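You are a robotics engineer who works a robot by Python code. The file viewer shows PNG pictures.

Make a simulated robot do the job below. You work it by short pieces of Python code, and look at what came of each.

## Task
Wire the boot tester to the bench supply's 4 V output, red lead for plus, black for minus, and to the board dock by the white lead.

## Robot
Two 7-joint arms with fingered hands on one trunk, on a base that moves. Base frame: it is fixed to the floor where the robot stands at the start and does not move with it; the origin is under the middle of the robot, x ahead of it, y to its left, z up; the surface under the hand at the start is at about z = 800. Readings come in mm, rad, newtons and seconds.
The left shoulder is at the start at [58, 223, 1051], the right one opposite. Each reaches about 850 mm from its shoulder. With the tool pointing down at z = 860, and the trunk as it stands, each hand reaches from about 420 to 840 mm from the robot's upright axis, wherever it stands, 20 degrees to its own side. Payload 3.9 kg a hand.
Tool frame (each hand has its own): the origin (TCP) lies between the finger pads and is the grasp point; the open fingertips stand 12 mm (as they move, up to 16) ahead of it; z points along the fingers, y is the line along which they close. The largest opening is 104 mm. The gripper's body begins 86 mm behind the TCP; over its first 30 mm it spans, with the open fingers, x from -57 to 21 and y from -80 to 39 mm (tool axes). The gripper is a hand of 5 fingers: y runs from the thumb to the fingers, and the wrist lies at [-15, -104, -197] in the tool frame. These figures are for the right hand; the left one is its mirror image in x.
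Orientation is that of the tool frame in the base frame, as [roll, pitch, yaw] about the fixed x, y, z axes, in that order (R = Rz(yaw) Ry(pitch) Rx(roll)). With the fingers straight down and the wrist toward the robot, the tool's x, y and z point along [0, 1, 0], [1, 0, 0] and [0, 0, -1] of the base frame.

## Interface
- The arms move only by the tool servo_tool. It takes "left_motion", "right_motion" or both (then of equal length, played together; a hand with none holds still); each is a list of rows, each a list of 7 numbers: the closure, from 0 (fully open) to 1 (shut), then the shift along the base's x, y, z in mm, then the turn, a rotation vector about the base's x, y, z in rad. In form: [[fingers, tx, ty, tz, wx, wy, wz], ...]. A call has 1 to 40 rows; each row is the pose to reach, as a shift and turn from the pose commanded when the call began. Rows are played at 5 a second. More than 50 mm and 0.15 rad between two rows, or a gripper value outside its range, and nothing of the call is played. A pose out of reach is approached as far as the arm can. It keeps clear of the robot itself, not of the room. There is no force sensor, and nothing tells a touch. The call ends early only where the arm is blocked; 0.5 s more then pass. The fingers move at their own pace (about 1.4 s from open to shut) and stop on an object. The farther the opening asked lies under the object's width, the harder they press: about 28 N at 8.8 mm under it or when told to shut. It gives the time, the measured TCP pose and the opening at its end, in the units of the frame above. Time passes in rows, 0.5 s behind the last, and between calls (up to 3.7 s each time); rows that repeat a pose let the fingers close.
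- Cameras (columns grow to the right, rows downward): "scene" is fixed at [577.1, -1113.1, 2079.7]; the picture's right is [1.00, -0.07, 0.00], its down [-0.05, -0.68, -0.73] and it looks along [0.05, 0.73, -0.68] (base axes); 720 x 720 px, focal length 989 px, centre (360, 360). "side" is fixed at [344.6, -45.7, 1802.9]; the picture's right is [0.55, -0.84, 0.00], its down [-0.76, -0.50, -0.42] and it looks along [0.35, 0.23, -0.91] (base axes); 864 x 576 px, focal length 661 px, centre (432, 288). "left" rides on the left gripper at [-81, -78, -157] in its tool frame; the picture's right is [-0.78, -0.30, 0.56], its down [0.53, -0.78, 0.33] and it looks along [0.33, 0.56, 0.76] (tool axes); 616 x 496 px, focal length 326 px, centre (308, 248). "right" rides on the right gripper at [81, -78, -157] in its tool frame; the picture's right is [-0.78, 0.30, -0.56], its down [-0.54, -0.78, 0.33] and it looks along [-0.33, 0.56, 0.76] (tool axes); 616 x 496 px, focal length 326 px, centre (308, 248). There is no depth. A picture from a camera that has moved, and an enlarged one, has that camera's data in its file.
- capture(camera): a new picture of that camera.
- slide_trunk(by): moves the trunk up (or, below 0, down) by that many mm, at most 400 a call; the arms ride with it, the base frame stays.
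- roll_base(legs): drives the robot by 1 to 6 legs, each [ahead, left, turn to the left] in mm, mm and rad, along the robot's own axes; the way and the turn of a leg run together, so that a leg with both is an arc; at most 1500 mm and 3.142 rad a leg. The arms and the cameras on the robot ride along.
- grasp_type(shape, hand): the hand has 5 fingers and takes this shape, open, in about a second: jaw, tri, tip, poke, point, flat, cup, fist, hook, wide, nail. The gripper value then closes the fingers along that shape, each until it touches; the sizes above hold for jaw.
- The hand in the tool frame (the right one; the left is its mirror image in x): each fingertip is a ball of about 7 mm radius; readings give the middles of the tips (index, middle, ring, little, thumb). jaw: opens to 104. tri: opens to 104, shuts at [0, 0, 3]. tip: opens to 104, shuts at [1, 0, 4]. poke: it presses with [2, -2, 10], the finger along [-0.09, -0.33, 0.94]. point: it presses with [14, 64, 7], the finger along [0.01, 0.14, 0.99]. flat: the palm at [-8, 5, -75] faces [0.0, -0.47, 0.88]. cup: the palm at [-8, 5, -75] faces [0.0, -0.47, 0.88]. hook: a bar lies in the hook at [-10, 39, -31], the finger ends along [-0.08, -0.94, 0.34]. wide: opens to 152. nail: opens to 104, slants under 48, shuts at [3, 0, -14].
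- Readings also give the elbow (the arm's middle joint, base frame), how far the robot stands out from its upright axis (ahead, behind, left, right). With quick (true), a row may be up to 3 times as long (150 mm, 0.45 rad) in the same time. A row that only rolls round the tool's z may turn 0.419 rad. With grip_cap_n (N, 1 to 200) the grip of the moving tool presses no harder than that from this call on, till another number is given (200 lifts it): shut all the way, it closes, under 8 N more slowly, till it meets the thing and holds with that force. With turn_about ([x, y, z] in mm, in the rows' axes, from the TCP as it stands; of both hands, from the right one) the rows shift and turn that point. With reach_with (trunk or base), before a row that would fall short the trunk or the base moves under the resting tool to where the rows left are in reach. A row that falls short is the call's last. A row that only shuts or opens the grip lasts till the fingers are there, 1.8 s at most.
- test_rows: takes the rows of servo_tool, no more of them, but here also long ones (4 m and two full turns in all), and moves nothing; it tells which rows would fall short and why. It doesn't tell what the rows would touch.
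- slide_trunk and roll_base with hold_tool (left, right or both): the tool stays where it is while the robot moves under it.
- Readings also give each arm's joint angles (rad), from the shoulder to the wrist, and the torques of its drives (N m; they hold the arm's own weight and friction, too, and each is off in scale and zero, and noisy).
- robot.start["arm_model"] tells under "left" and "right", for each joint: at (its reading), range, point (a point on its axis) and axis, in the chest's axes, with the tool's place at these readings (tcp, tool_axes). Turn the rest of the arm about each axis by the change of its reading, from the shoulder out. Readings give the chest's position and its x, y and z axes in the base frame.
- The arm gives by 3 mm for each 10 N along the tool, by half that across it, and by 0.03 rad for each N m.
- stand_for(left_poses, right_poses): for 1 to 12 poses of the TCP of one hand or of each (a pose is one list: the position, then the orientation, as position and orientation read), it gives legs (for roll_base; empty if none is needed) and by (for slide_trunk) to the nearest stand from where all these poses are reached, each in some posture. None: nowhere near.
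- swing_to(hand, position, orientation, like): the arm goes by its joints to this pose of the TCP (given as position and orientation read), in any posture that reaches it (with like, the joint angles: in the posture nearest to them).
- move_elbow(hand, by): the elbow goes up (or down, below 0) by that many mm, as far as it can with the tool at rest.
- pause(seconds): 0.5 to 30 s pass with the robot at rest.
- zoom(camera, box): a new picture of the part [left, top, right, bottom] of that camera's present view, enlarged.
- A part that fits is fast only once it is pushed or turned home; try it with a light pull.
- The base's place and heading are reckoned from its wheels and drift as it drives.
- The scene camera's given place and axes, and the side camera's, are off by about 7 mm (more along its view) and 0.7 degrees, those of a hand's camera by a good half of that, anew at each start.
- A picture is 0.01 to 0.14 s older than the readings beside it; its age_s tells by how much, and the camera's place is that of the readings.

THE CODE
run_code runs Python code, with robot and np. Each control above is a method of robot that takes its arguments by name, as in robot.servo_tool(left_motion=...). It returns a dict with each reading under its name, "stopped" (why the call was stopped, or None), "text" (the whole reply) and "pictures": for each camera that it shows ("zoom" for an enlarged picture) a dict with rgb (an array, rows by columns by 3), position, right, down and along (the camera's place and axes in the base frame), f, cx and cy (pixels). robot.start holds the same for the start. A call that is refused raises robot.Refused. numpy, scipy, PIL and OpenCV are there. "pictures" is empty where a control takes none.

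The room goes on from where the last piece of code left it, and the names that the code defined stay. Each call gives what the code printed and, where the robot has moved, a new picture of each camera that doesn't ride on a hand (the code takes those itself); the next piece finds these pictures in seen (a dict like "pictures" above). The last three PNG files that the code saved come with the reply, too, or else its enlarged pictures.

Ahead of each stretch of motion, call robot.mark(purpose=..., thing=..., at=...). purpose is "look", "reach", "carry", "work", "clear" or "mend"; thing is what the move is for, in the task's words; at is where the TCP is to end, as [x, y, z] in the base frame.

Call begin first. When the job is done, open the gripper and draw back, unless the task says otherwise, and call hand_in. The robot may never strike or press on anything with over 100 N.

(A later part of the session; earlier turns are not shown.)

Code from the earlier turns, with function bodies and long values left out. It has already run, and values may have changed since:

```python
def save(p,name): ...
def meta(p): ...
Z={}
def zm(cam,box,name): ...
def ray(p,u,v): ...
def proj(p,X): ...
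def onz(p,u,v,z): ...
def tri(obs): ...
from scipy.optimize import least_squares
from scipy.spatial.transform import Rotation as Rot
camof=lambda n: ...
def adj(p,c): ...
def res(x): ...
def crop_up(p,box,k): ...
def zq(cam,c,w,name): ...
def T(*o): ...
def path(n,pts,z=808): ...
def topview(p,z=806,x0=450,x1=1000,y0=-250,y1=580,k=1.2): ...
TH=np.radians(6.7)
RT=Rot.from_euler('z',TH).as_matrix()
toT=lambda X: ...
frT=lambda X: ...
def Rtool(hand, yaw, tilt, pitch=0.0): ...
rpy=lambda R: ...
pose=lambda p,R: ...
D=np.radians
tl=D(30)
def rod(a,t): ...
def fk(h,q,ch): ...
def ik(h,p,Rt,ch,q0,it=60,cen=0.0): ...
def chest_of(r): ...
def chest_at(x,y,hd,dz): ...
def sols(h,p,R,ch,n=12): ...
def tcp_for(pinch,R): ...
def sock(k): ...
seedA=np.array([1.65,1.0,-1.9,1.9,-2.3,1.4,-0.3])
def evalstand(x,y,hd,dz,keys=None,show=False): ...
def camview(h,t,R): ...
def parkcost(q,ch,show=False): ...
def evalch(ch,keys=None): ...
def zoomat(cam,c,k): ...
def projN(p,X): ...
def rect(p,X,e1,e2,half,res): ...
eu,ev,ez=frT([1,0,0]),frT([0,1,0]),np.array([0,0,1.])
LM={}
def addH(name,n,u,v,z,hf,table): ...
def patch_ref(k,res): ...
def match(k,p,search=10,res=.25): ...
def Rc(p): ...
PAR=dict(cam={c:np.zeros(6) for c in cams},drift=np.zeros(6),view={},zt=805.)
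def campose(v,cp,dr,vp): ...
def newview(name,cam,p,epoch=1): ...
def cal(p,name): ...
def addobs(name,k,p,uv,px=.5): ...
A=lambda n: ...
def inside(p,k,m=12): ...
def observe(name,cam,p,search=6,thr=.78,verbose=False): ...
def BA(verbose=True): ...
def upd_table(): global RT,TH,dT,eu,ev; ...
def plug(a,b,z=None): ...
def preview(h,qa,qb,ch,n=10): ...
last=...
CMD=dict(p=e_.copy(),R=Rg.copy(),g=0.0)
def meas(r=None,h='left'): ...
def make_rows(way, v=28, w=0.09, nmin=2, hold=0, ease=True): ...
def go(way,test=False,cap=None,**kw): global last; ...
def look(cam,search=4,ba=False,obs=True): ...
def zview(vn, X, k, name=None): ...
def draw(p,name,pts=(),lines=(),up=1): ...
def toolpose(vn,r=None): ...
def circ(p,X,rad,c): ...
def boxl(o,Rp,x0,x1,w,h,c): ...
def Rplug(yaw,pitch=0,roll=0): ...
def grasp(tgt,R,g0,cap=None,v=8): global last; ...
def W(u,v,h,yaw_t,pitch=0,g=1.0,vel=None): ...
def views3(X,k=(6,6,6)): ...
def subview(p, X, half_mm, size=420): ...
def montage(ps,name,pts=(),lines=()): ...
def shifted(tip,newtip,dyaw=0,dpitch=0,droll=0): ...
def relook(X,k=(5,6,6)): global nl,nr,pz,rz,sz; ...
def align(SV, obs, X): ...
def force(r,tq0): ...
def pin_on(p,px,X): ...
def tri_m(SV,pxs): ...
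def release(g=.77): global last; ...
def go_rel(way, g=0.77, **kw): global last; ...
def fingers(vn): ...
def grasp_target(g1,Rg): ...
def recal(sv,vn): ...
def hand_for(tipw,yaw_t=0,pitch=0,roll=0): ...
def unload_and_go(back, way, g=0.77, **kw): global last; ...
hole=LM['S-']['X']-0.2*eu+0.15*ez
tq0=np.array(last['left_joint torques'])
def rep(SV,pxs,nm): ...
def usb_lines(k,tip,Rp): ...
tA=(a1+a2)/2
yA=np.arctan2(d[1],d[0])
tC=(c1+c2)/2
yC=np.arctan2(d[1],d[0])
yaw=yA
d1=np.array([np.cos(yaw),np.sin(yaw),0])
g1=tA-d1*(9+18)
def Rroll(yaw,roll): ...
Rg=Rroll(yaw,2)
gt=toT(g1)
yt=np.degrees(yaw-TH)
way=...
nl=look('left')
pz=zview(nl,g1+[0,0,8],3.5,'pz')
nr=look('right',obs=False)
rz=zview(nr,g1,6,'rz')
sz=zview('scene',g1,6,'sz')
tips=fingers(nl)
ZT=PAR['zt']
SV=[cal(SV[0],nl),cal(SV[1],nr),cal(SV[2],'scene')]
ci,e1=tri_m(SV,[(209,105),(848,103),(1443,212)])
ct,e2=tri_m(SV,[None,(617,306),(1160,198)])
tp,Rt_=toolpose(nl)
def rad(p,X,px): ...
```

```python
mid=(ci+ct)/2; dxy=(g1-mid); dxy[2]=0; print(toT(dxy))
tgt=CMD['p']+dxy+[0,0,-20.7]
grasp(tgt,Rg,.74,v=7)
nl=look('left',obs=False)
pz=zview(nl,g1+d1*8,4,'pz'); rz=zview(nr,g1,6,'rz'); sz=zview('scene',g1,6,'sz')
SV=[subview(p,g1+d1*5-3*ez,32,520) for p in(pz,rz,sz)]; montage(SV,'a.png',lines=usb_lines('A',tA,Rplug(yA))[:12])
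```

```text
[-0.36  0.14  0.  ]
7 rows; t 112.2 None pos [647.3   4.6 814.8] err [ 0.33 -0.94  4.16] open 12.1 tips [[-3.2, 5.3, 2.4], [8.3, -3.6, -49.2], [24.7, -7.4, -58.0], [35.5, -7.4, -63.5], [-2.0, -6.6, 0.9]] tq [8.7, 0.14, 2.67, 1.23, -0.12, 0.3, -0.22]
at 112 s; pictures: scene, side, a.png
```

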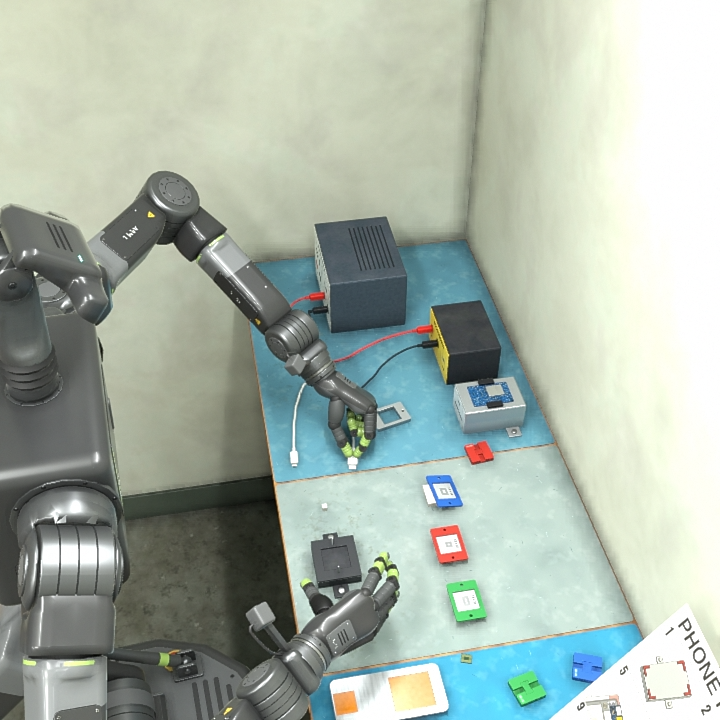

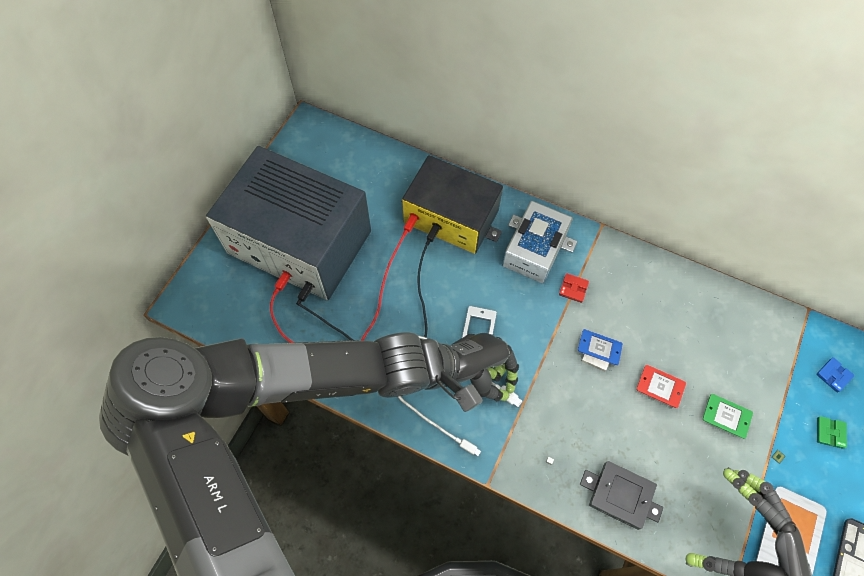

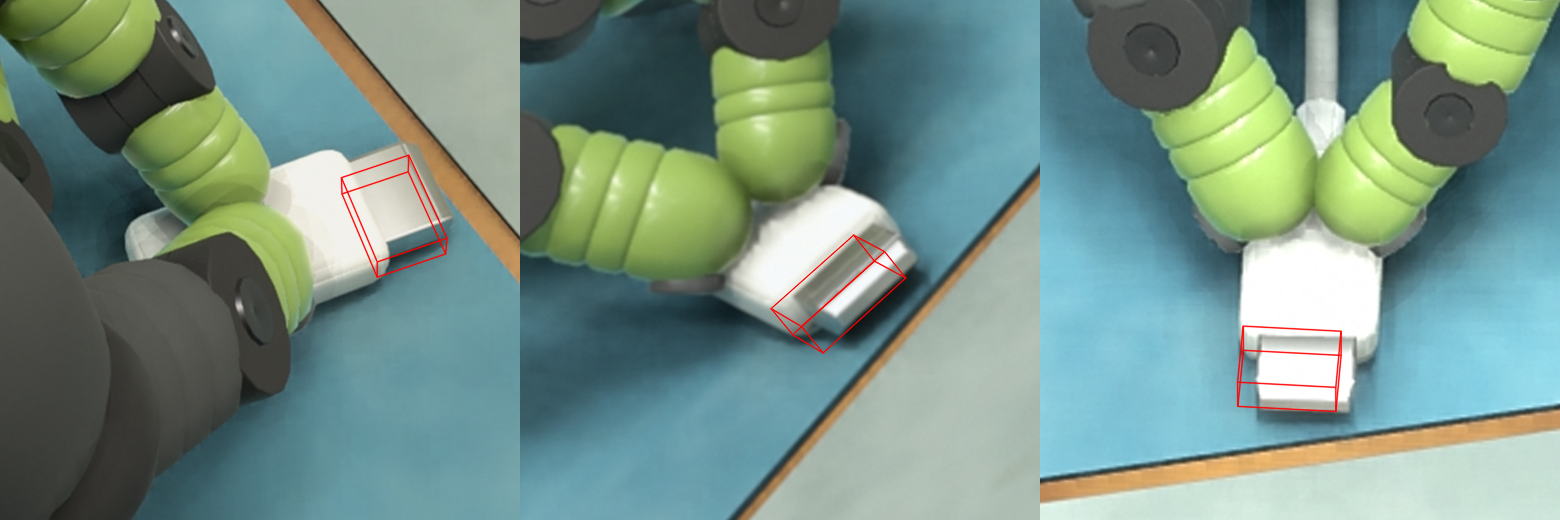

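```python
ch=chest_of(last); tn=D(8)
for nm,p,yw in[('wA',g1,yA),('TU',LM['TU']['X']-19*eu,TH),('wC',tC+[0,22,4],yC),('DU',LM['DU']['X']-16*eu,TH)]:
    R=Rtool('left',yw,tn); q,e,mg,P=ik('left',p-R@[-3,0,-10],R,ch,seedA,cen=.5); print(nm,q,round(e,1),round(mg,2),toT(P[3]).round())
robot.mark(purpose='mend',thing='white lead, wide plug: grip anew with the nail pinch',at=[float(v) for v in g1+[0,0,-8]])
Rn=Rtool('left',yA,tn)
go([(CMD['p']+[0,0,12],CMD['R'],.72,8),(g1+[0,0,22],Rn,.6,10)],w=.1)
r=robot.grasp_type(shape='nail',hand='left'); last=r; CMD['g']=0.0; print(r['left_fingertips'],r['left_opening'],r['left_position'])
go([(g1+[0,0,10],Rn,.73,6)],nmin=4,hold=2); print(last['left_fingertips'])
nl=look('left'); nr=look('right'); BA(False)
X=g1+[0,0,12]
pz=zview(nl,X,3,'pz'); rz=zview(nr,X,4,'rz'); sz=zview('scene',X,6,'sz')
SV=[subview(p,X,48,600) for p in(pz,rz,sz)]; montage(SV,'a.png')
```

```text
wA [ 1.16  0.96 -1.57  1.98 -2.42  0.81 -2.13] 0.0 0.44 [ 374.  231. 1069.]
TU [ 1.52  0.39 -1.89  0.91 -2.06  1.44 -0.95] 0.1 0.56 [ 511.   93. 1123.]
wC [ 0.6   1.12 -1.12  2.32 -2.71  1.03 -1.99] 0.0 0.16 [ 279.  254. 1030.]
DU [ 1.52  0.17 -1.92  0.84 -2.    1.54 -0.83] 0.1 0.47 [ 533.   23. 1121.]
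7 rows; t 114.2 stopped None | pos [646.1   2.2 831.3] err(table) [-0.31 -0.45  0.95] rot err deg [-0.2  -0.01 -0.28] open 41.7
  q [1.531, 0.956, -1.923, 2.042, -2.381, 0.737, -1.963] elbow [ 400.  237. 1132.] tips [0.2, 27.7, 4.0] [-0.1, -29.4, 1.8] tq [12.52, 0.35, 5.34, 2.08, -0.22, -0.62, -0.19]
[[-0.3, 53.9, 3.8], [8.9, -4.2, -46.7], [24.4, -6.7, -56.1], [36.6, -7.7, -62.0], [0.4, -58.8, 2.1]] 100.1 [646.0, 2.3, 831.3]
6 rows; t 116.7 stopped None | pos [644.9   2.5 818.8] err(table) [-1.47 -0.02  0.45] rot err deg [-0.31  0.01 -0.28] open 32.1
  q [1.499, 0.949, -1.923, 2.023, -2.414, 0.719, -1.951] elbow [ 401.  234. 1129.] tips [-1.7, 22.3, -13.4] [-2.2, -24.8, -15.2] tq [12.33, -0.26, 5.68, 2.27, -0.31, -0.49, -0.13]
[[-1.7, 22.3, -13.4], [8.9, -4.2, -46.7], [24.4, -6.7, -56.1], [36.6, -7.7, -62.0], [-2.2, -24.8, -15.2]]
Lv54 landmarks 16
Rv55 landmarks 16
at 117 s; pictures: scene, side, a.png
```

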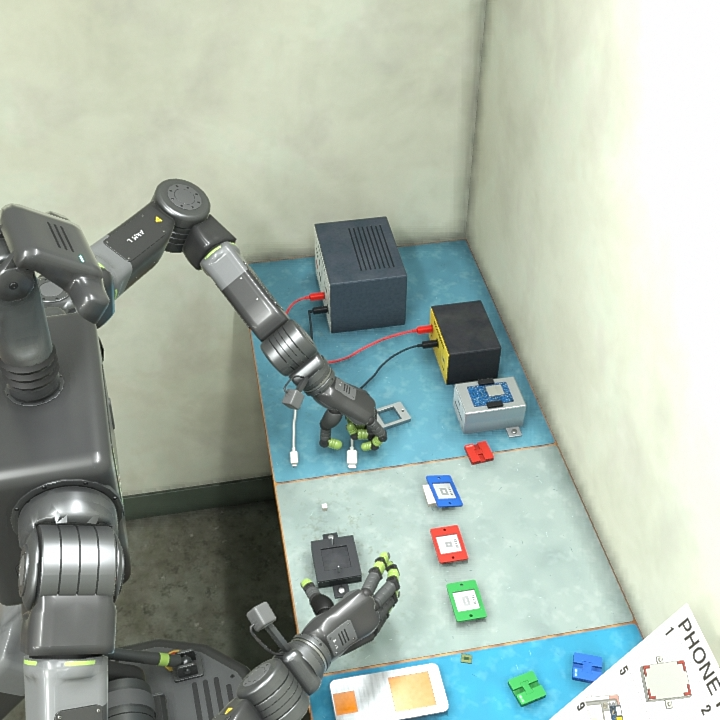

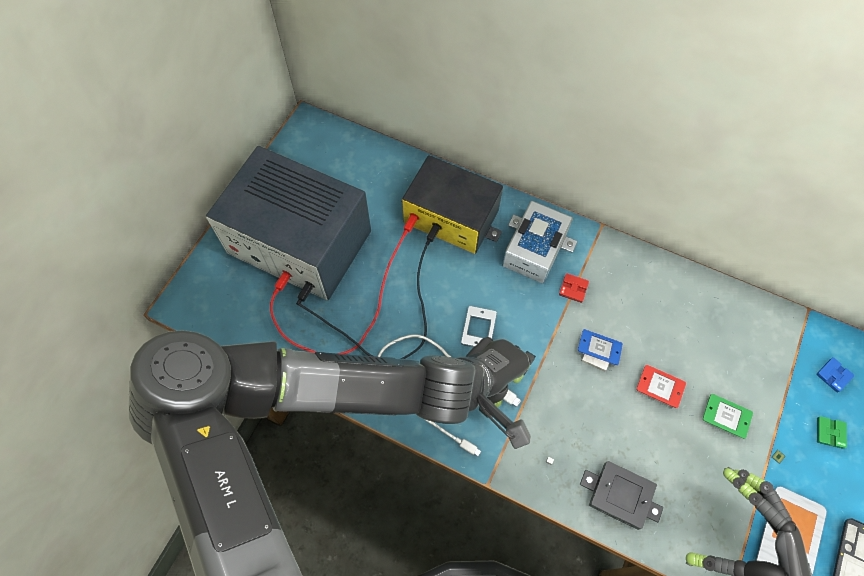

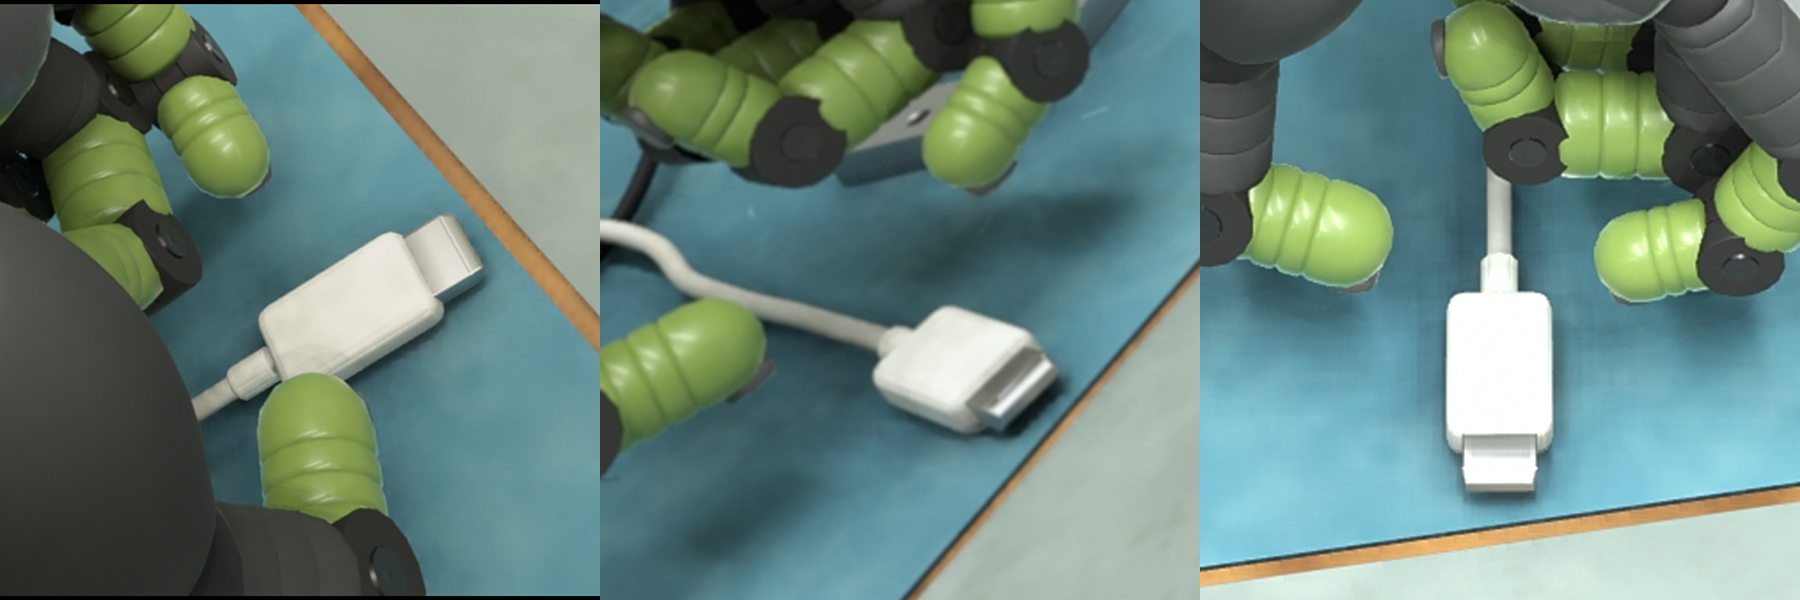

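```python
upd_table(); ZT=PAR['zt']; tp,Rt_=toolpose(nl)
for nm,px in[('index ball',[(230,160),(965,150),(1632,258)]),('thumb ball',[(315,428),(720,342),(1345,238)]),('index nail',[None,(980,194),(1618,302)]),('thumb nail',[None,(772,366),(1374,288)])]:
    X=rep(SV,px,nm); print('   tool',Rt_.T@(X-tp)); globals()[nm.replace(' ','_')]=X
a1=rep(SV,[(452,217),(1057,370),(1534,487)],'tip +u'); a2=rep(SV,[(485,268),(1004,428),(1466,487)],'tip -u'); a5=rep(SV,[(235,385),(885,343),(1499,260)],'relief')
tA=(a1+a2)/2; d=tA-a5; yA=np.arctan2(d[1],d[0]); tA[2]=ZT+4; print(toT(tA),np.degrees(yA-TH),tp[2]-ZT,tp-CMD['p'])
montage(SV,'a.png',lines=usb_lines('A',tA,Rplug(yA)))
montage([subview(p,thumb_ball-3*ez,16,420) for p in(rz,sz)]+[subview(p,index_ball-3*ez,16,420) for p in(rz,sz)],'b.png')
```

```text
index ball [662.77 -76.11  32.56] [0.1, 0.1, 0.1]
   tool [ -3.31  22.78 -14.84]
thumb ball [619.18 -64.36  33.45] [0.5, 1.1, 0.7]
   tool [ -3.13 -22.36 -15.82]
index nail [659.48 -78.98  26.25] [0.6, 0.6]
   tool [-5.97 20.32 -8.08]
thumb nail [621.9  -70.09  27.08] [0.3, 0.3]
   tool [ -7.02 -18.29  -8.81]
tip +u [643.34 -96.13   4.02] [0.2, 0.1, 0.1]
tip -u [632.52 -94.54   3.71] [0.4, 0.6, 0.4]
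relief [645.55 -49.03   5.95] [0.0, 0.6, 0.5]
[637.93 -95.34 805.01] -99.3454844178897 17.37167034032916 [-1.6   0.23  0.03]
at 117 s; pictures: a.png, b.png
```

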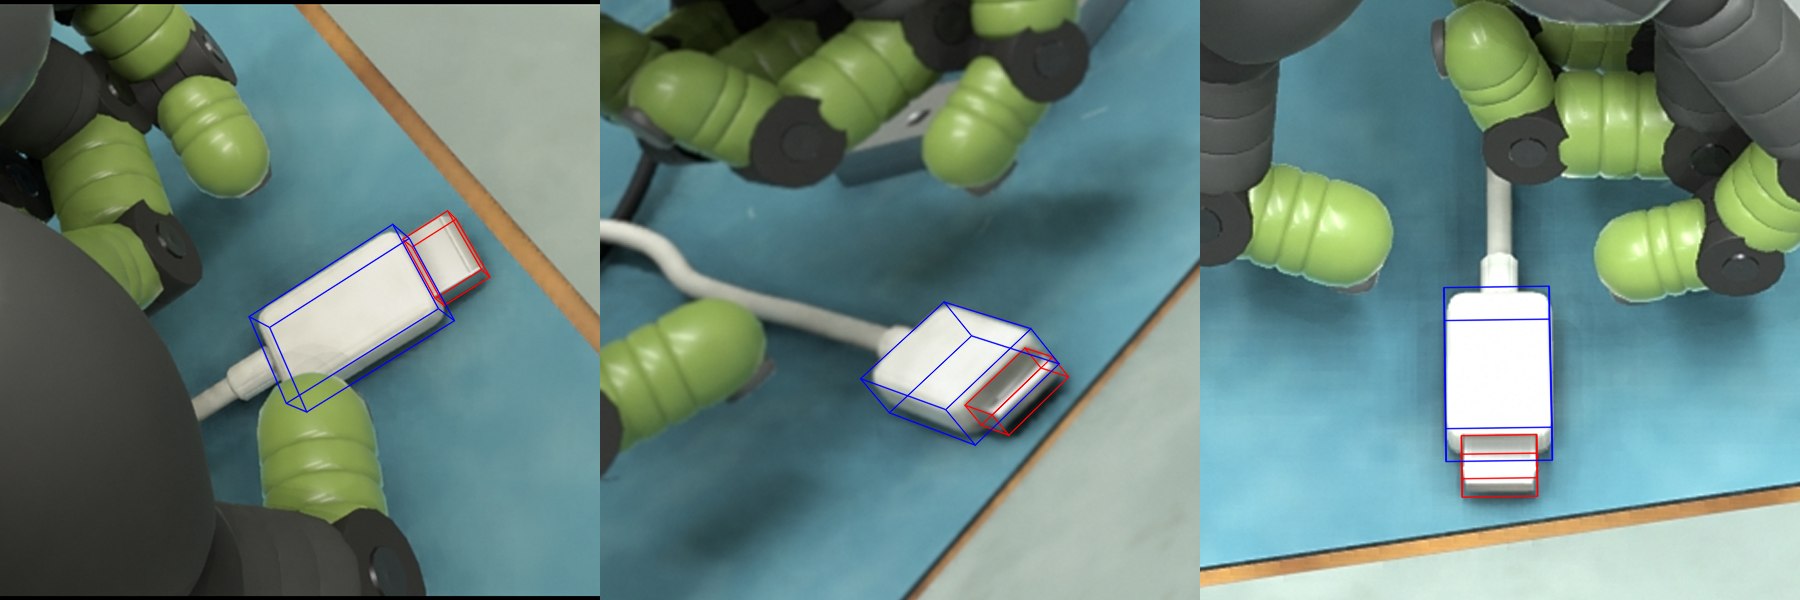

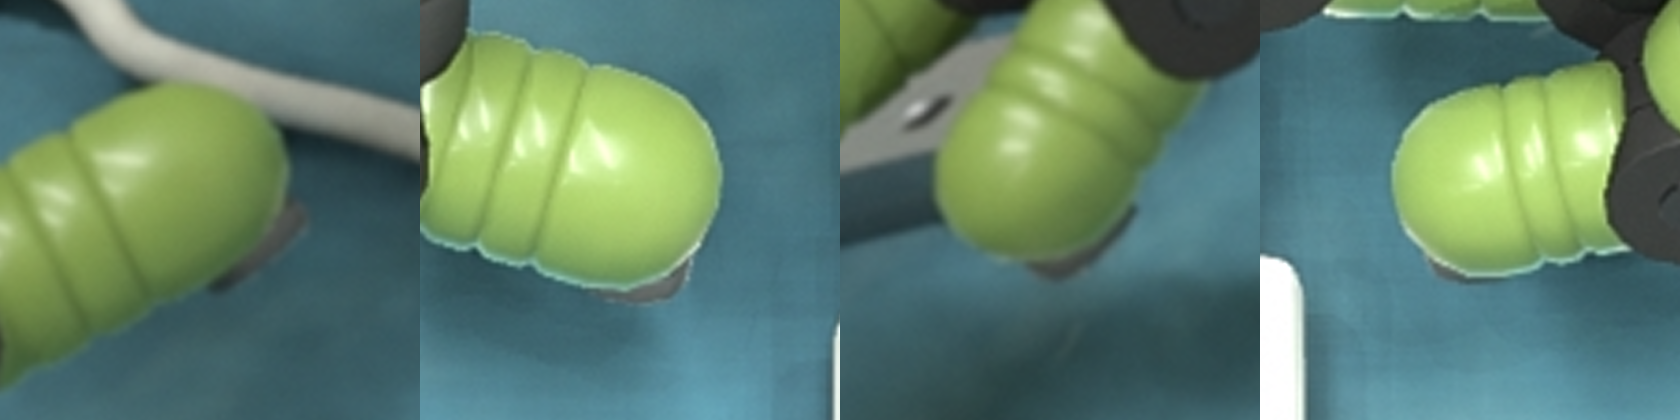

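```python
NP=Rt_.T@((index_ball+thumb_ball)/2-tp); print(NP)
d1=np.array([np.cos(yA),np.sin(yA),0]); g1=tA-d1*(9+17.5); g1[2]=ZT+8.3
tn=D(2); Rn=Rtool('left',yA,tn)
off=tp-CMD['p']
tgt=g1-Rn@NP-off*.7
robot.mark(purpose='reach',thing='white lead, wide plug',at=[float(v) for v in tgt])
def grasp2(way,cap,**kw):
    global last
    rows=make_rows(way,**kw); rows=rows+[rows[-1]]+[[1.0]+rows[-1][1:]]*2
    r=robot.servo_tool(left_motion=rows,grip_cap_n=cap); last=r; CMD.update(p=np.array(way[-1][0]),R=way[-1][1].copy(),g=1.0)
    p,Rm=meas(r); print(len(rows),'rows; t',r['t'],r['stopped'],'pos',p,'err',p-CMD['p'],'open',r['left_opening'],'tips',r['left_fingertips'][0],r['left_fingertips'][4],'tq',r['left_joint torques'])
grasp2([(tgt+[0,0,8],Rn,.77,8),(tgt,Rn,.77,4)],5)
nl=look('left',obs=False)
X=g1+d1*5-3*ez
pz=zview(nl,X,4,'pz'); rz=zview(nr,X,6,'rz'); sz=zview('scene',X,6,'sz')
SV=[subview(p,X,32,560) for p in(pz,rz,sz)]; montage(SV,'a.png',lines=usb_lines('A',tA,Rplug(yA))[:12])
```

```text
[ -3.22   0.21 -15.33]
9 rows; t 119.7 None pos [647.1   5.  794.5] err [ 0.11 -0.63  0.64] open 12.5 tips [-2.8, 13.3, -13.5] [-3.3, -15.4, -15.2] tq [12.44, 0.82, 5.25, 2.38, -0.44, -0.28, -0.1]
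at 120 s; pictures: scene, side, a.png
```

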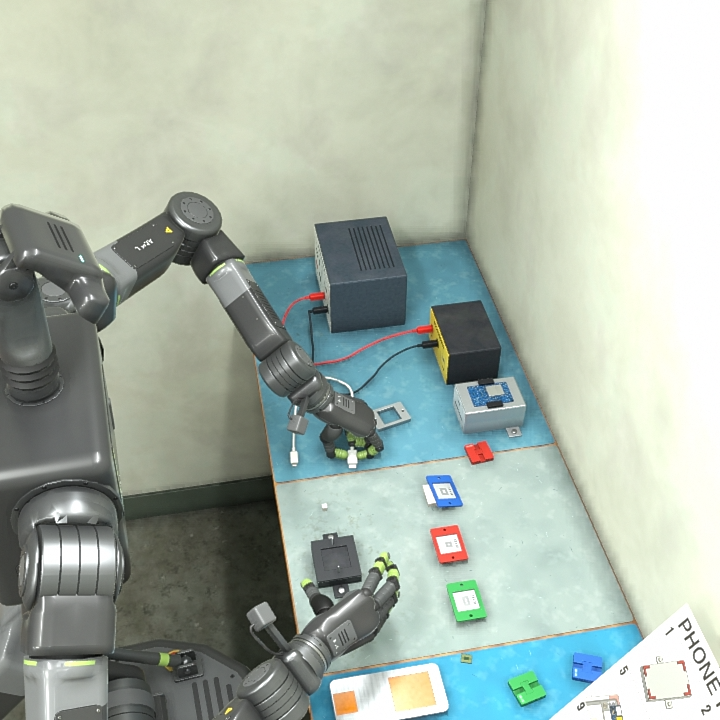

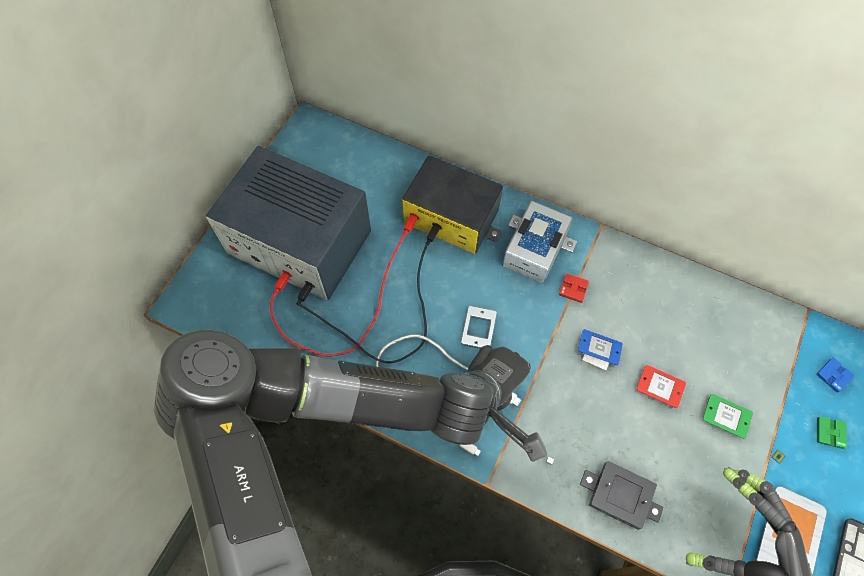

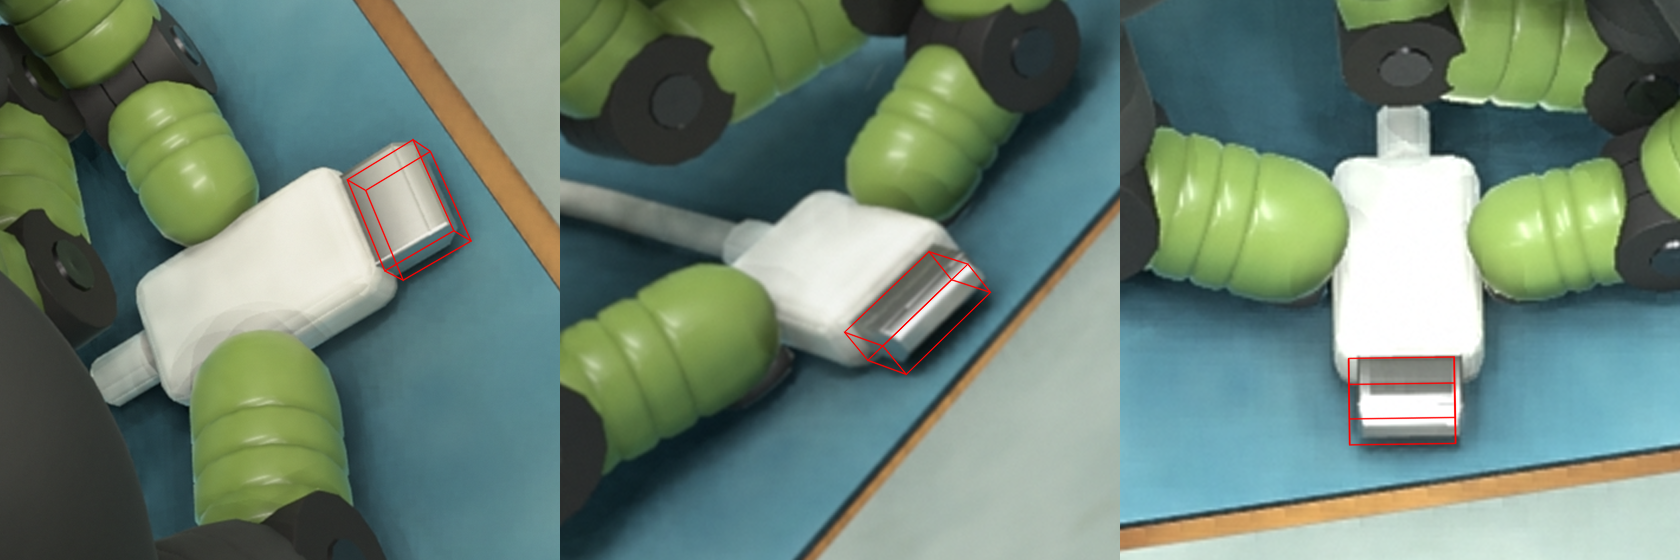

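```python
robot.mark(purpose='carry',thing='white lead, wide plug, to the tester USB socket',at=[float(v) for v in LM['TU']['X']-17.5*eu+[0,0,-11]])
go([(CMD['p']+[0,0,5],Rn,1.0,2.5)],cap=14,hold=2)
nl=look('left'); nr=look('right'); BA(False)
X=g1+d1*5+2*ez
pz=zview(nl,X,4,'pz'); rz=zview(nr,X,6,'rz'); sz=zview('scene',X,6,'sz')
SV=[subview(p,X,32,560) for p in(pz,rz,sz)]; montage(SV,'a.png')
```

```text
5 rows; t 120.9 stopped None | pos [647.2   5.7 799.1] err(table) [0.22 0.05 0.24] rot err deg [0.06 0.2  0.  ] open 11.1
  q [1.435, 0.883, -1.906, 2.03, -2.571, 0.904, -1.805] elbow [ 411.  217. 1111.] tips [-2.8, 13.3, -13.5] [-3.3, -15.4, -15.2] tq [12.6, -0.03, 5.37, 2.5, -0.45, -0.29, -0.11]
Lv57 landmarks 13
Rv58 landmarks 14
at 121 s; pictures: scene, side, a.png
```

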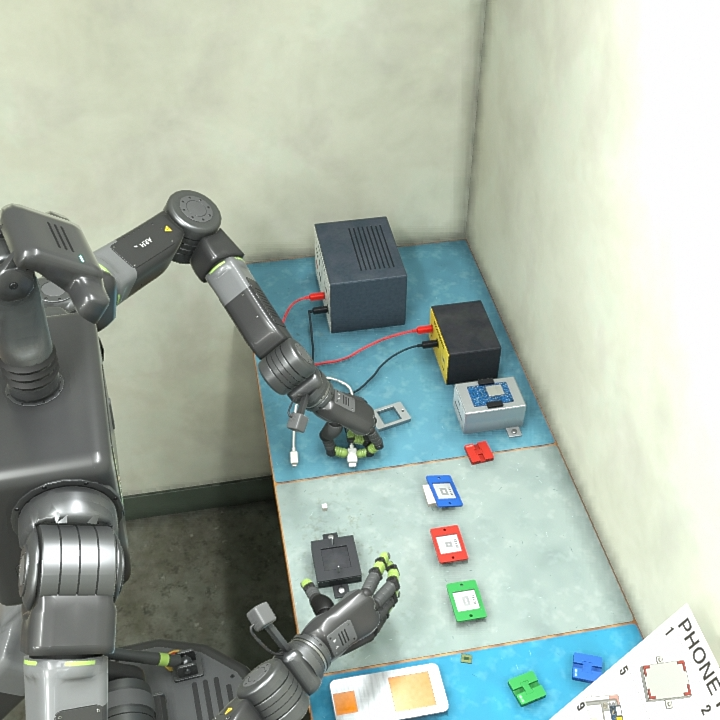

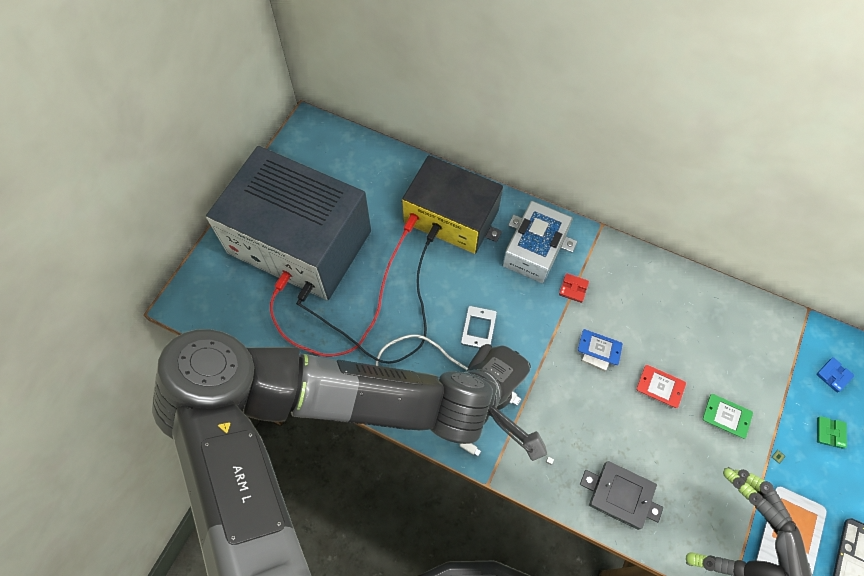

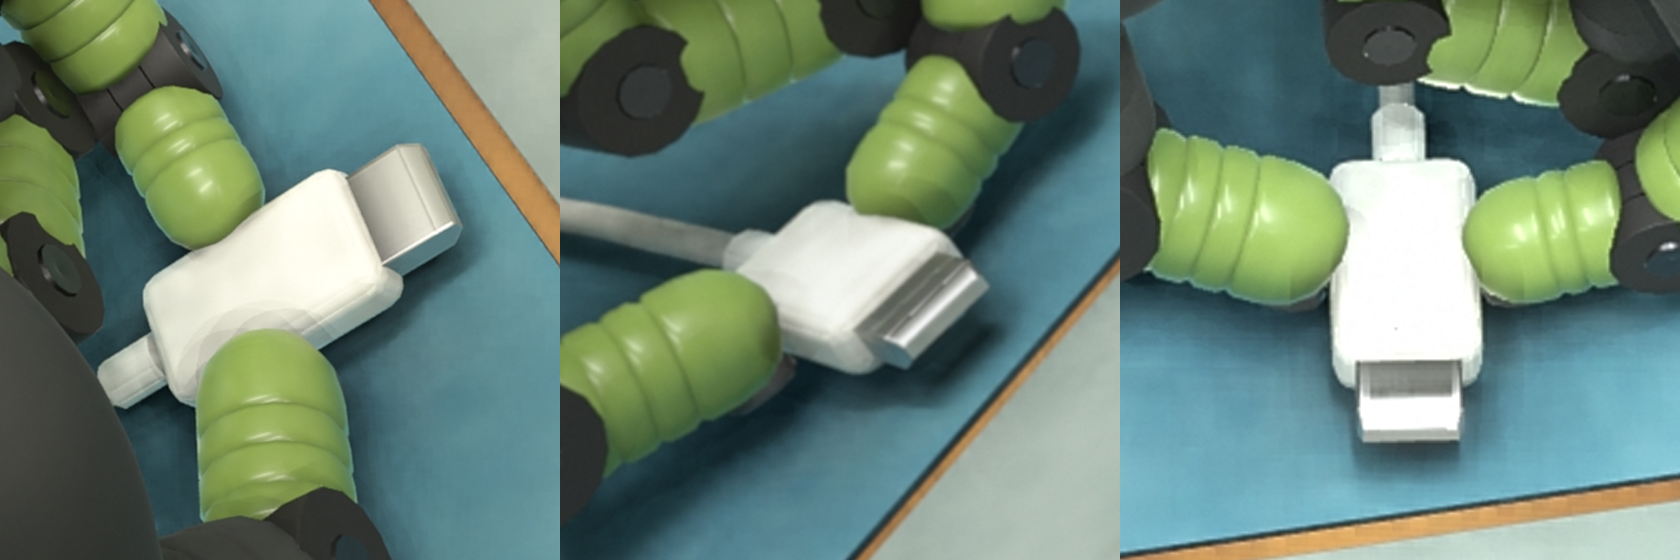

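```python
upd_table(); ZT=PAR['zt']
def fitplug(SV,obs,tip0,R0,free=None):
    w=SV[0]['rgb'].shape[1]
    def f(x):
        R=R0@Rot.from_rotvec(x[3:]).as_matrix(); r=[]
        for m,pxs in obs:
            for i,px in enumerate(pxs):
                if px is not None: r+=list(proj(SV[i],tip0+x[:3]+R@np.array(m,float))-[px[0]-w*i,px[1]])
        return np.array(r)
    s=least_squares(f,np.zeros(6),loss='soft_l1',f_scale=2,x_scale=[1,1,1,.03,.03,.03]); R=R0@Rot.from_rotvec(s.x[3:]).as_matrix()
    e=Rot.from_matrix(RT.T@R).as_euler('ZYX',degrees=True); print('rms px',np.sqrt(np.mean(s.fun**2)).round(1),'yaw %.1f pitch %.1f roll %.1f'%(e[0],-e[1],e[2]))
    return tip0+s.x[:3],R
obs=[((-9,6,2.25),[(347,176),(936,255),(1459,362)]),((-9,-6,2.25),[(383,264),(855,330),(1358,361)]),((0,0,0),[None,(945,320),(1411,436)]),((0,0,1.2),[(441,186),None,None]),((-47,0,0),[(110,390),(733,250),(1398,115)])]
tipP,Rp=fitplug(SV,obs,tA+[0,0,5],Rplug(yA)); print(toT(tipP)-[0,0,ZT])
montage(SV,'a.png',lines=usb_lines('A',tipP,Rp))
tp,Rt_=toolpose(nl); INH=dict(tip=Rt_.T@(tipP-tp),R=Rt_.T@Rp); print(INH)
hole=LM['TU']['X']-0.2*eu
pa,Ra=hand_for(hole-8*eu)
# the curled fingers against the black plug in the next socket, with the white plug home
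pe,Re=hand_for(hole+9*eu)
for nm,x in[('index PIP',[-4,46,-38]),('index DIP',[-3,33,-18]),('middle PIP',[10,35,-29]),('ring PIP',[27,32,-37]),('little PIP',[43,25,-44])]: print(nm,toT(pe+Re@x-LM['T-']['X']))
```

```text
rms px 2.3 yaw -97.6 pitch -3.1 roll -3.6
[638.79 -95.27   7.83]
{'tip': array([-29.54,  -0.55,  -8.29]), 'R': array([[-1.  ,  0.04, -0.09],
       [ 0.03,  1.  ,  0.06],
       [ 0.09,  0.06, -0.99]])}
index PIP [-18.02  -1.26  30.4 ]
index DIP [-17.65 -13.     9.61]
middle PIP [-31.5  -11.2   19.56]
ring PIP [-49.22 -14.07  25.86]
little PIP [-65.98 -20.9   31.01]
at 121 s; pictures: a.png
```

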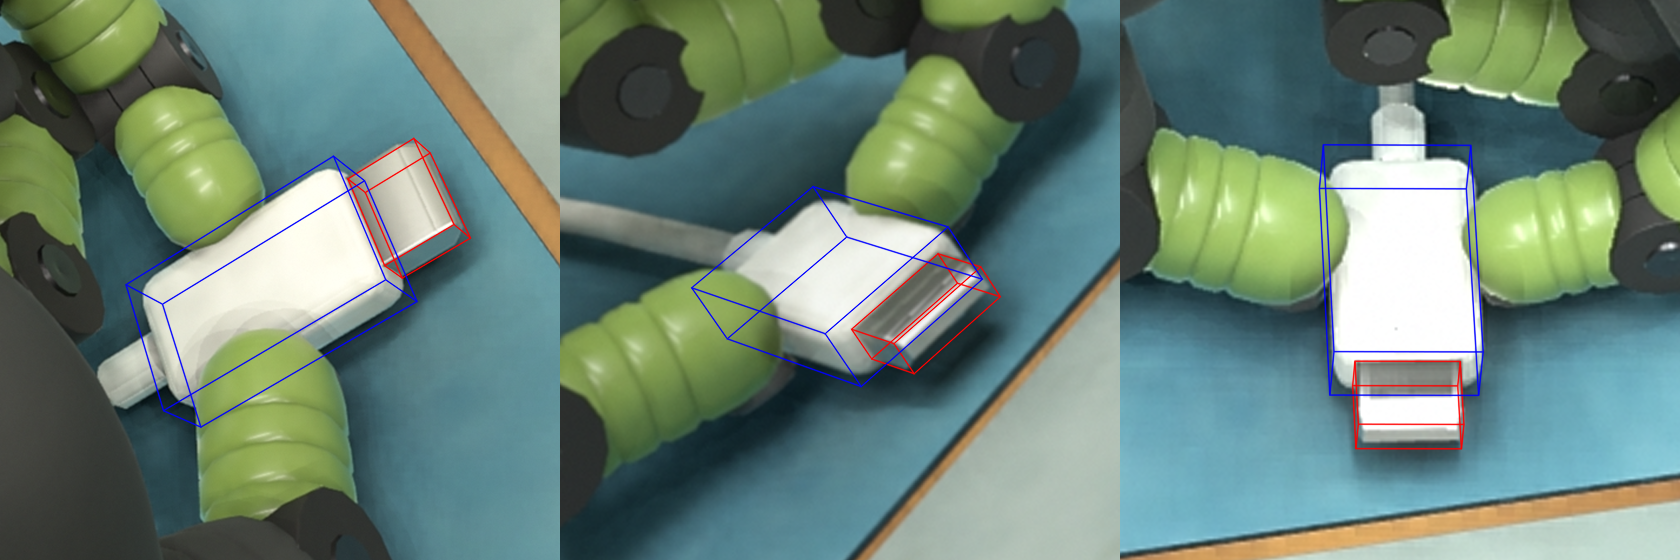

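```python
X=rep(SV,[(193,52),(1030,60),(1666,257)],'index DIP face'); dip=Rt_.T@(X-tp); print(dip)
INH['R']=Rt_.T@Rplug(TH+D(-97.6),D(-1.5),D(-2))
pe,Re=hand_for(hole+9*eu); print('DIP vs black plug',toT(pe+Re@dip-LM['T-']['X']))
pa,Ra=hand_for(hole-7*eu)
def HW(u,v,h,yt,vel): 
    p,R=hand_for(frT([u,v,ZT+h]),yt); return (p,R,1.0,vel)
way=[(CMD['p']+[0,0,20],CMD['R'],1.0,8),HW(665,-55,62,-80,15),HW(745,25,72,-42,18),HW(805,86,54,-8,15),(pa,Ra,1.0,8)]
go(way,test=True,w=.1); go(way,w=.1)
nl=look('left'); nr=look('right'); BA(False)
pz,rz,sz=views3(hole-12*eu,(4,6,6))
SV=[subview(p,hole-22*eu,34,600) for p in(pz,rz,sz)]
tp,Rt_=toolpose(nl); tipP=tp+Rt_@INH['tip']; Rp=Rt_@INH['R']
montage(SV,'a.png'); montage(SV,'b.png',lines=usb_lines('A',tipP,Rp)+boxl(hole,Rplug(TH),0,0,13.3,5.7,(0,255,0)))
```

```text
index DIP face [671.22 -80.59  15.2 ] [0.3, 0.3, 0.2]
[-10.06  29.05 -16.4 ]
DIP vs black plug [-10.41 -16.89   8.06]
25 rows: every row is in reach
left fingertips at the last pose, as now bent (base frame): [[792.0, 203.0, 847.0], [780.0, 186.0, 890.0], [762.0, 181.0, 896.0], [750.0, 180.0, 902.0], [794.0, 175.0, 848.0]]
25 rows; t 127.2 stopped None | pos [790.4 191.  833.4] err(table) [-0.48  0.41  0.44] rot err deg [-0.09 -0.27 -0.3 ] open 10.4
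  q [1.445, 0.44, -1.689, 0.977, -2.229, 1.588, -1.04] elbow [ 505.  108. 1101.] tips [-6.3, 11.5, -13.0] [-2.3, -13.6, -14.7] tq [18.43, -0.67, 4.02, 0.48, -0.55, 0.26, -0.07]
Lv59 landmarks 2
Rv60 landmarks 19
at 127 s; pictures: scene, side, a.png, b.png
```

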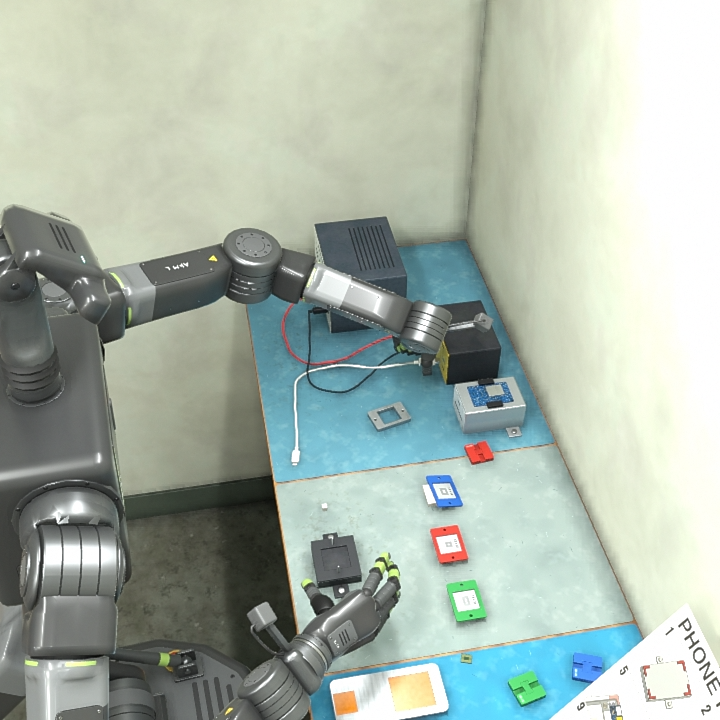

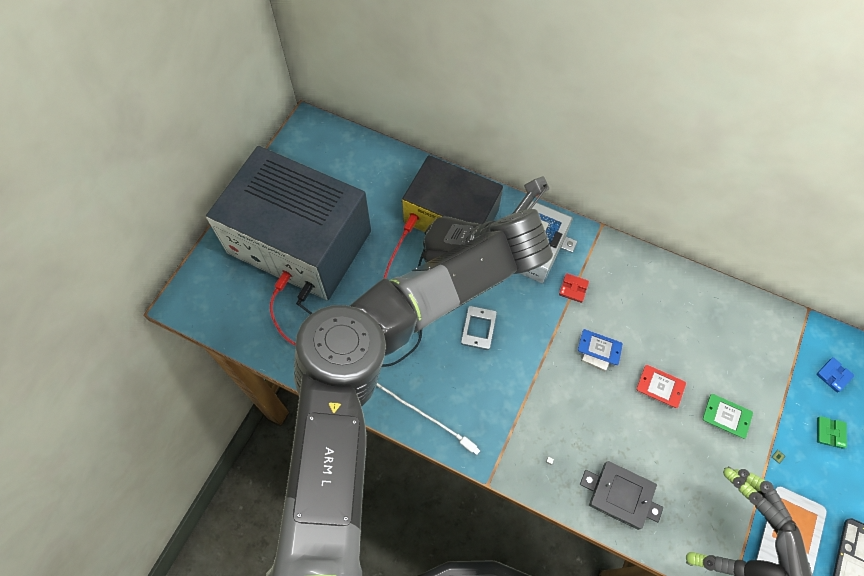

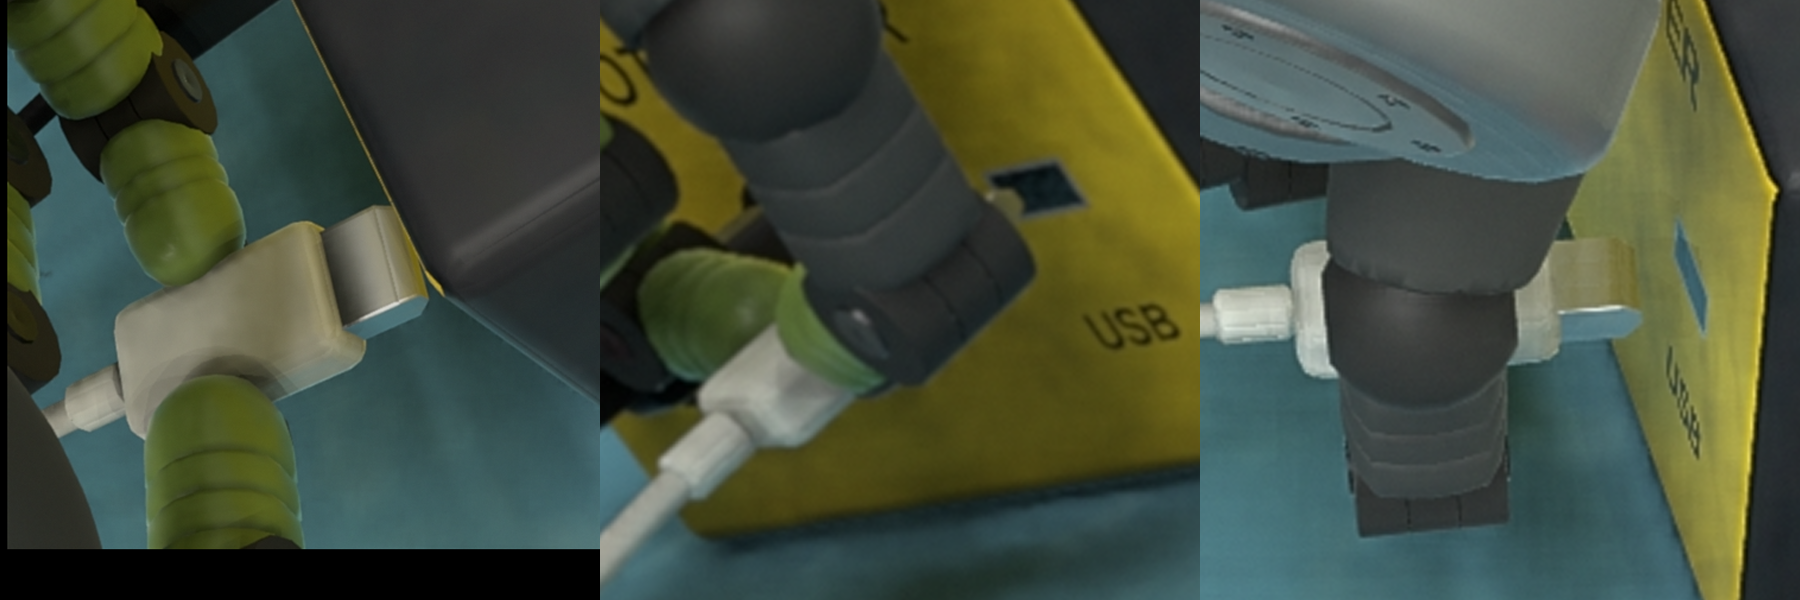

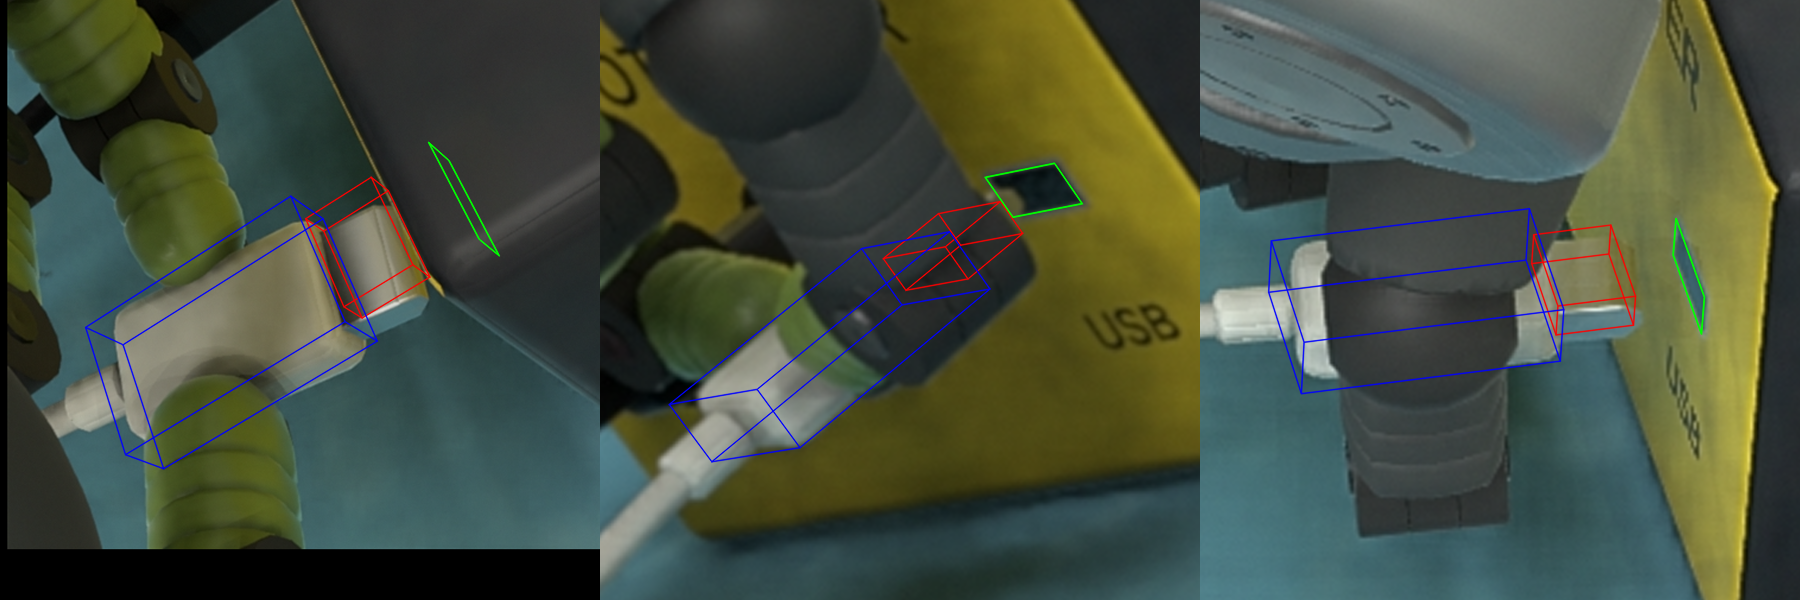

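```python
Xc=frT([843.5,74.5,ZT+77])
cv_=[subview(p,Xc,12,400) for p in(zview(nl,Xc,6),zview(nr,Xc,6),zview('scene',Xc,6),A('z_t'),A('r_t'))]
montage(cv_,'a.png',pts=[(Xc,(255,0,0))])
obs=[((-9,6,2.25),[(322,233),None,None]),((-9,-6,2.25),[(343,323),None,(1560,309)]),((-9,-6,-2.25),[(358,337),None,(1562,342)]),((0,-5.3,0),[(427,302),None,(1642,317)]),((-47,0,0),[(70,412),(680,478),(1215,315)]),((-39,0,0),[None,(735,432),(1292,313)])]
tipP,Rp=fitplug(SV,obs,tipP,Rp); print(toT(tipP-hole))
montage(SV,'b.png',lines=usb_lines('A',tipP,Rp)+boxl(hole,Rplug(TH),0,0,13.3,5.7,(0,255,0)))
```

```text
rms px 3.3 yaw -8.3 pitch 3.0 roll -8.3
[-7.34 -3.26  1.97]
at 127 s; pictures: a.png, b.png
```

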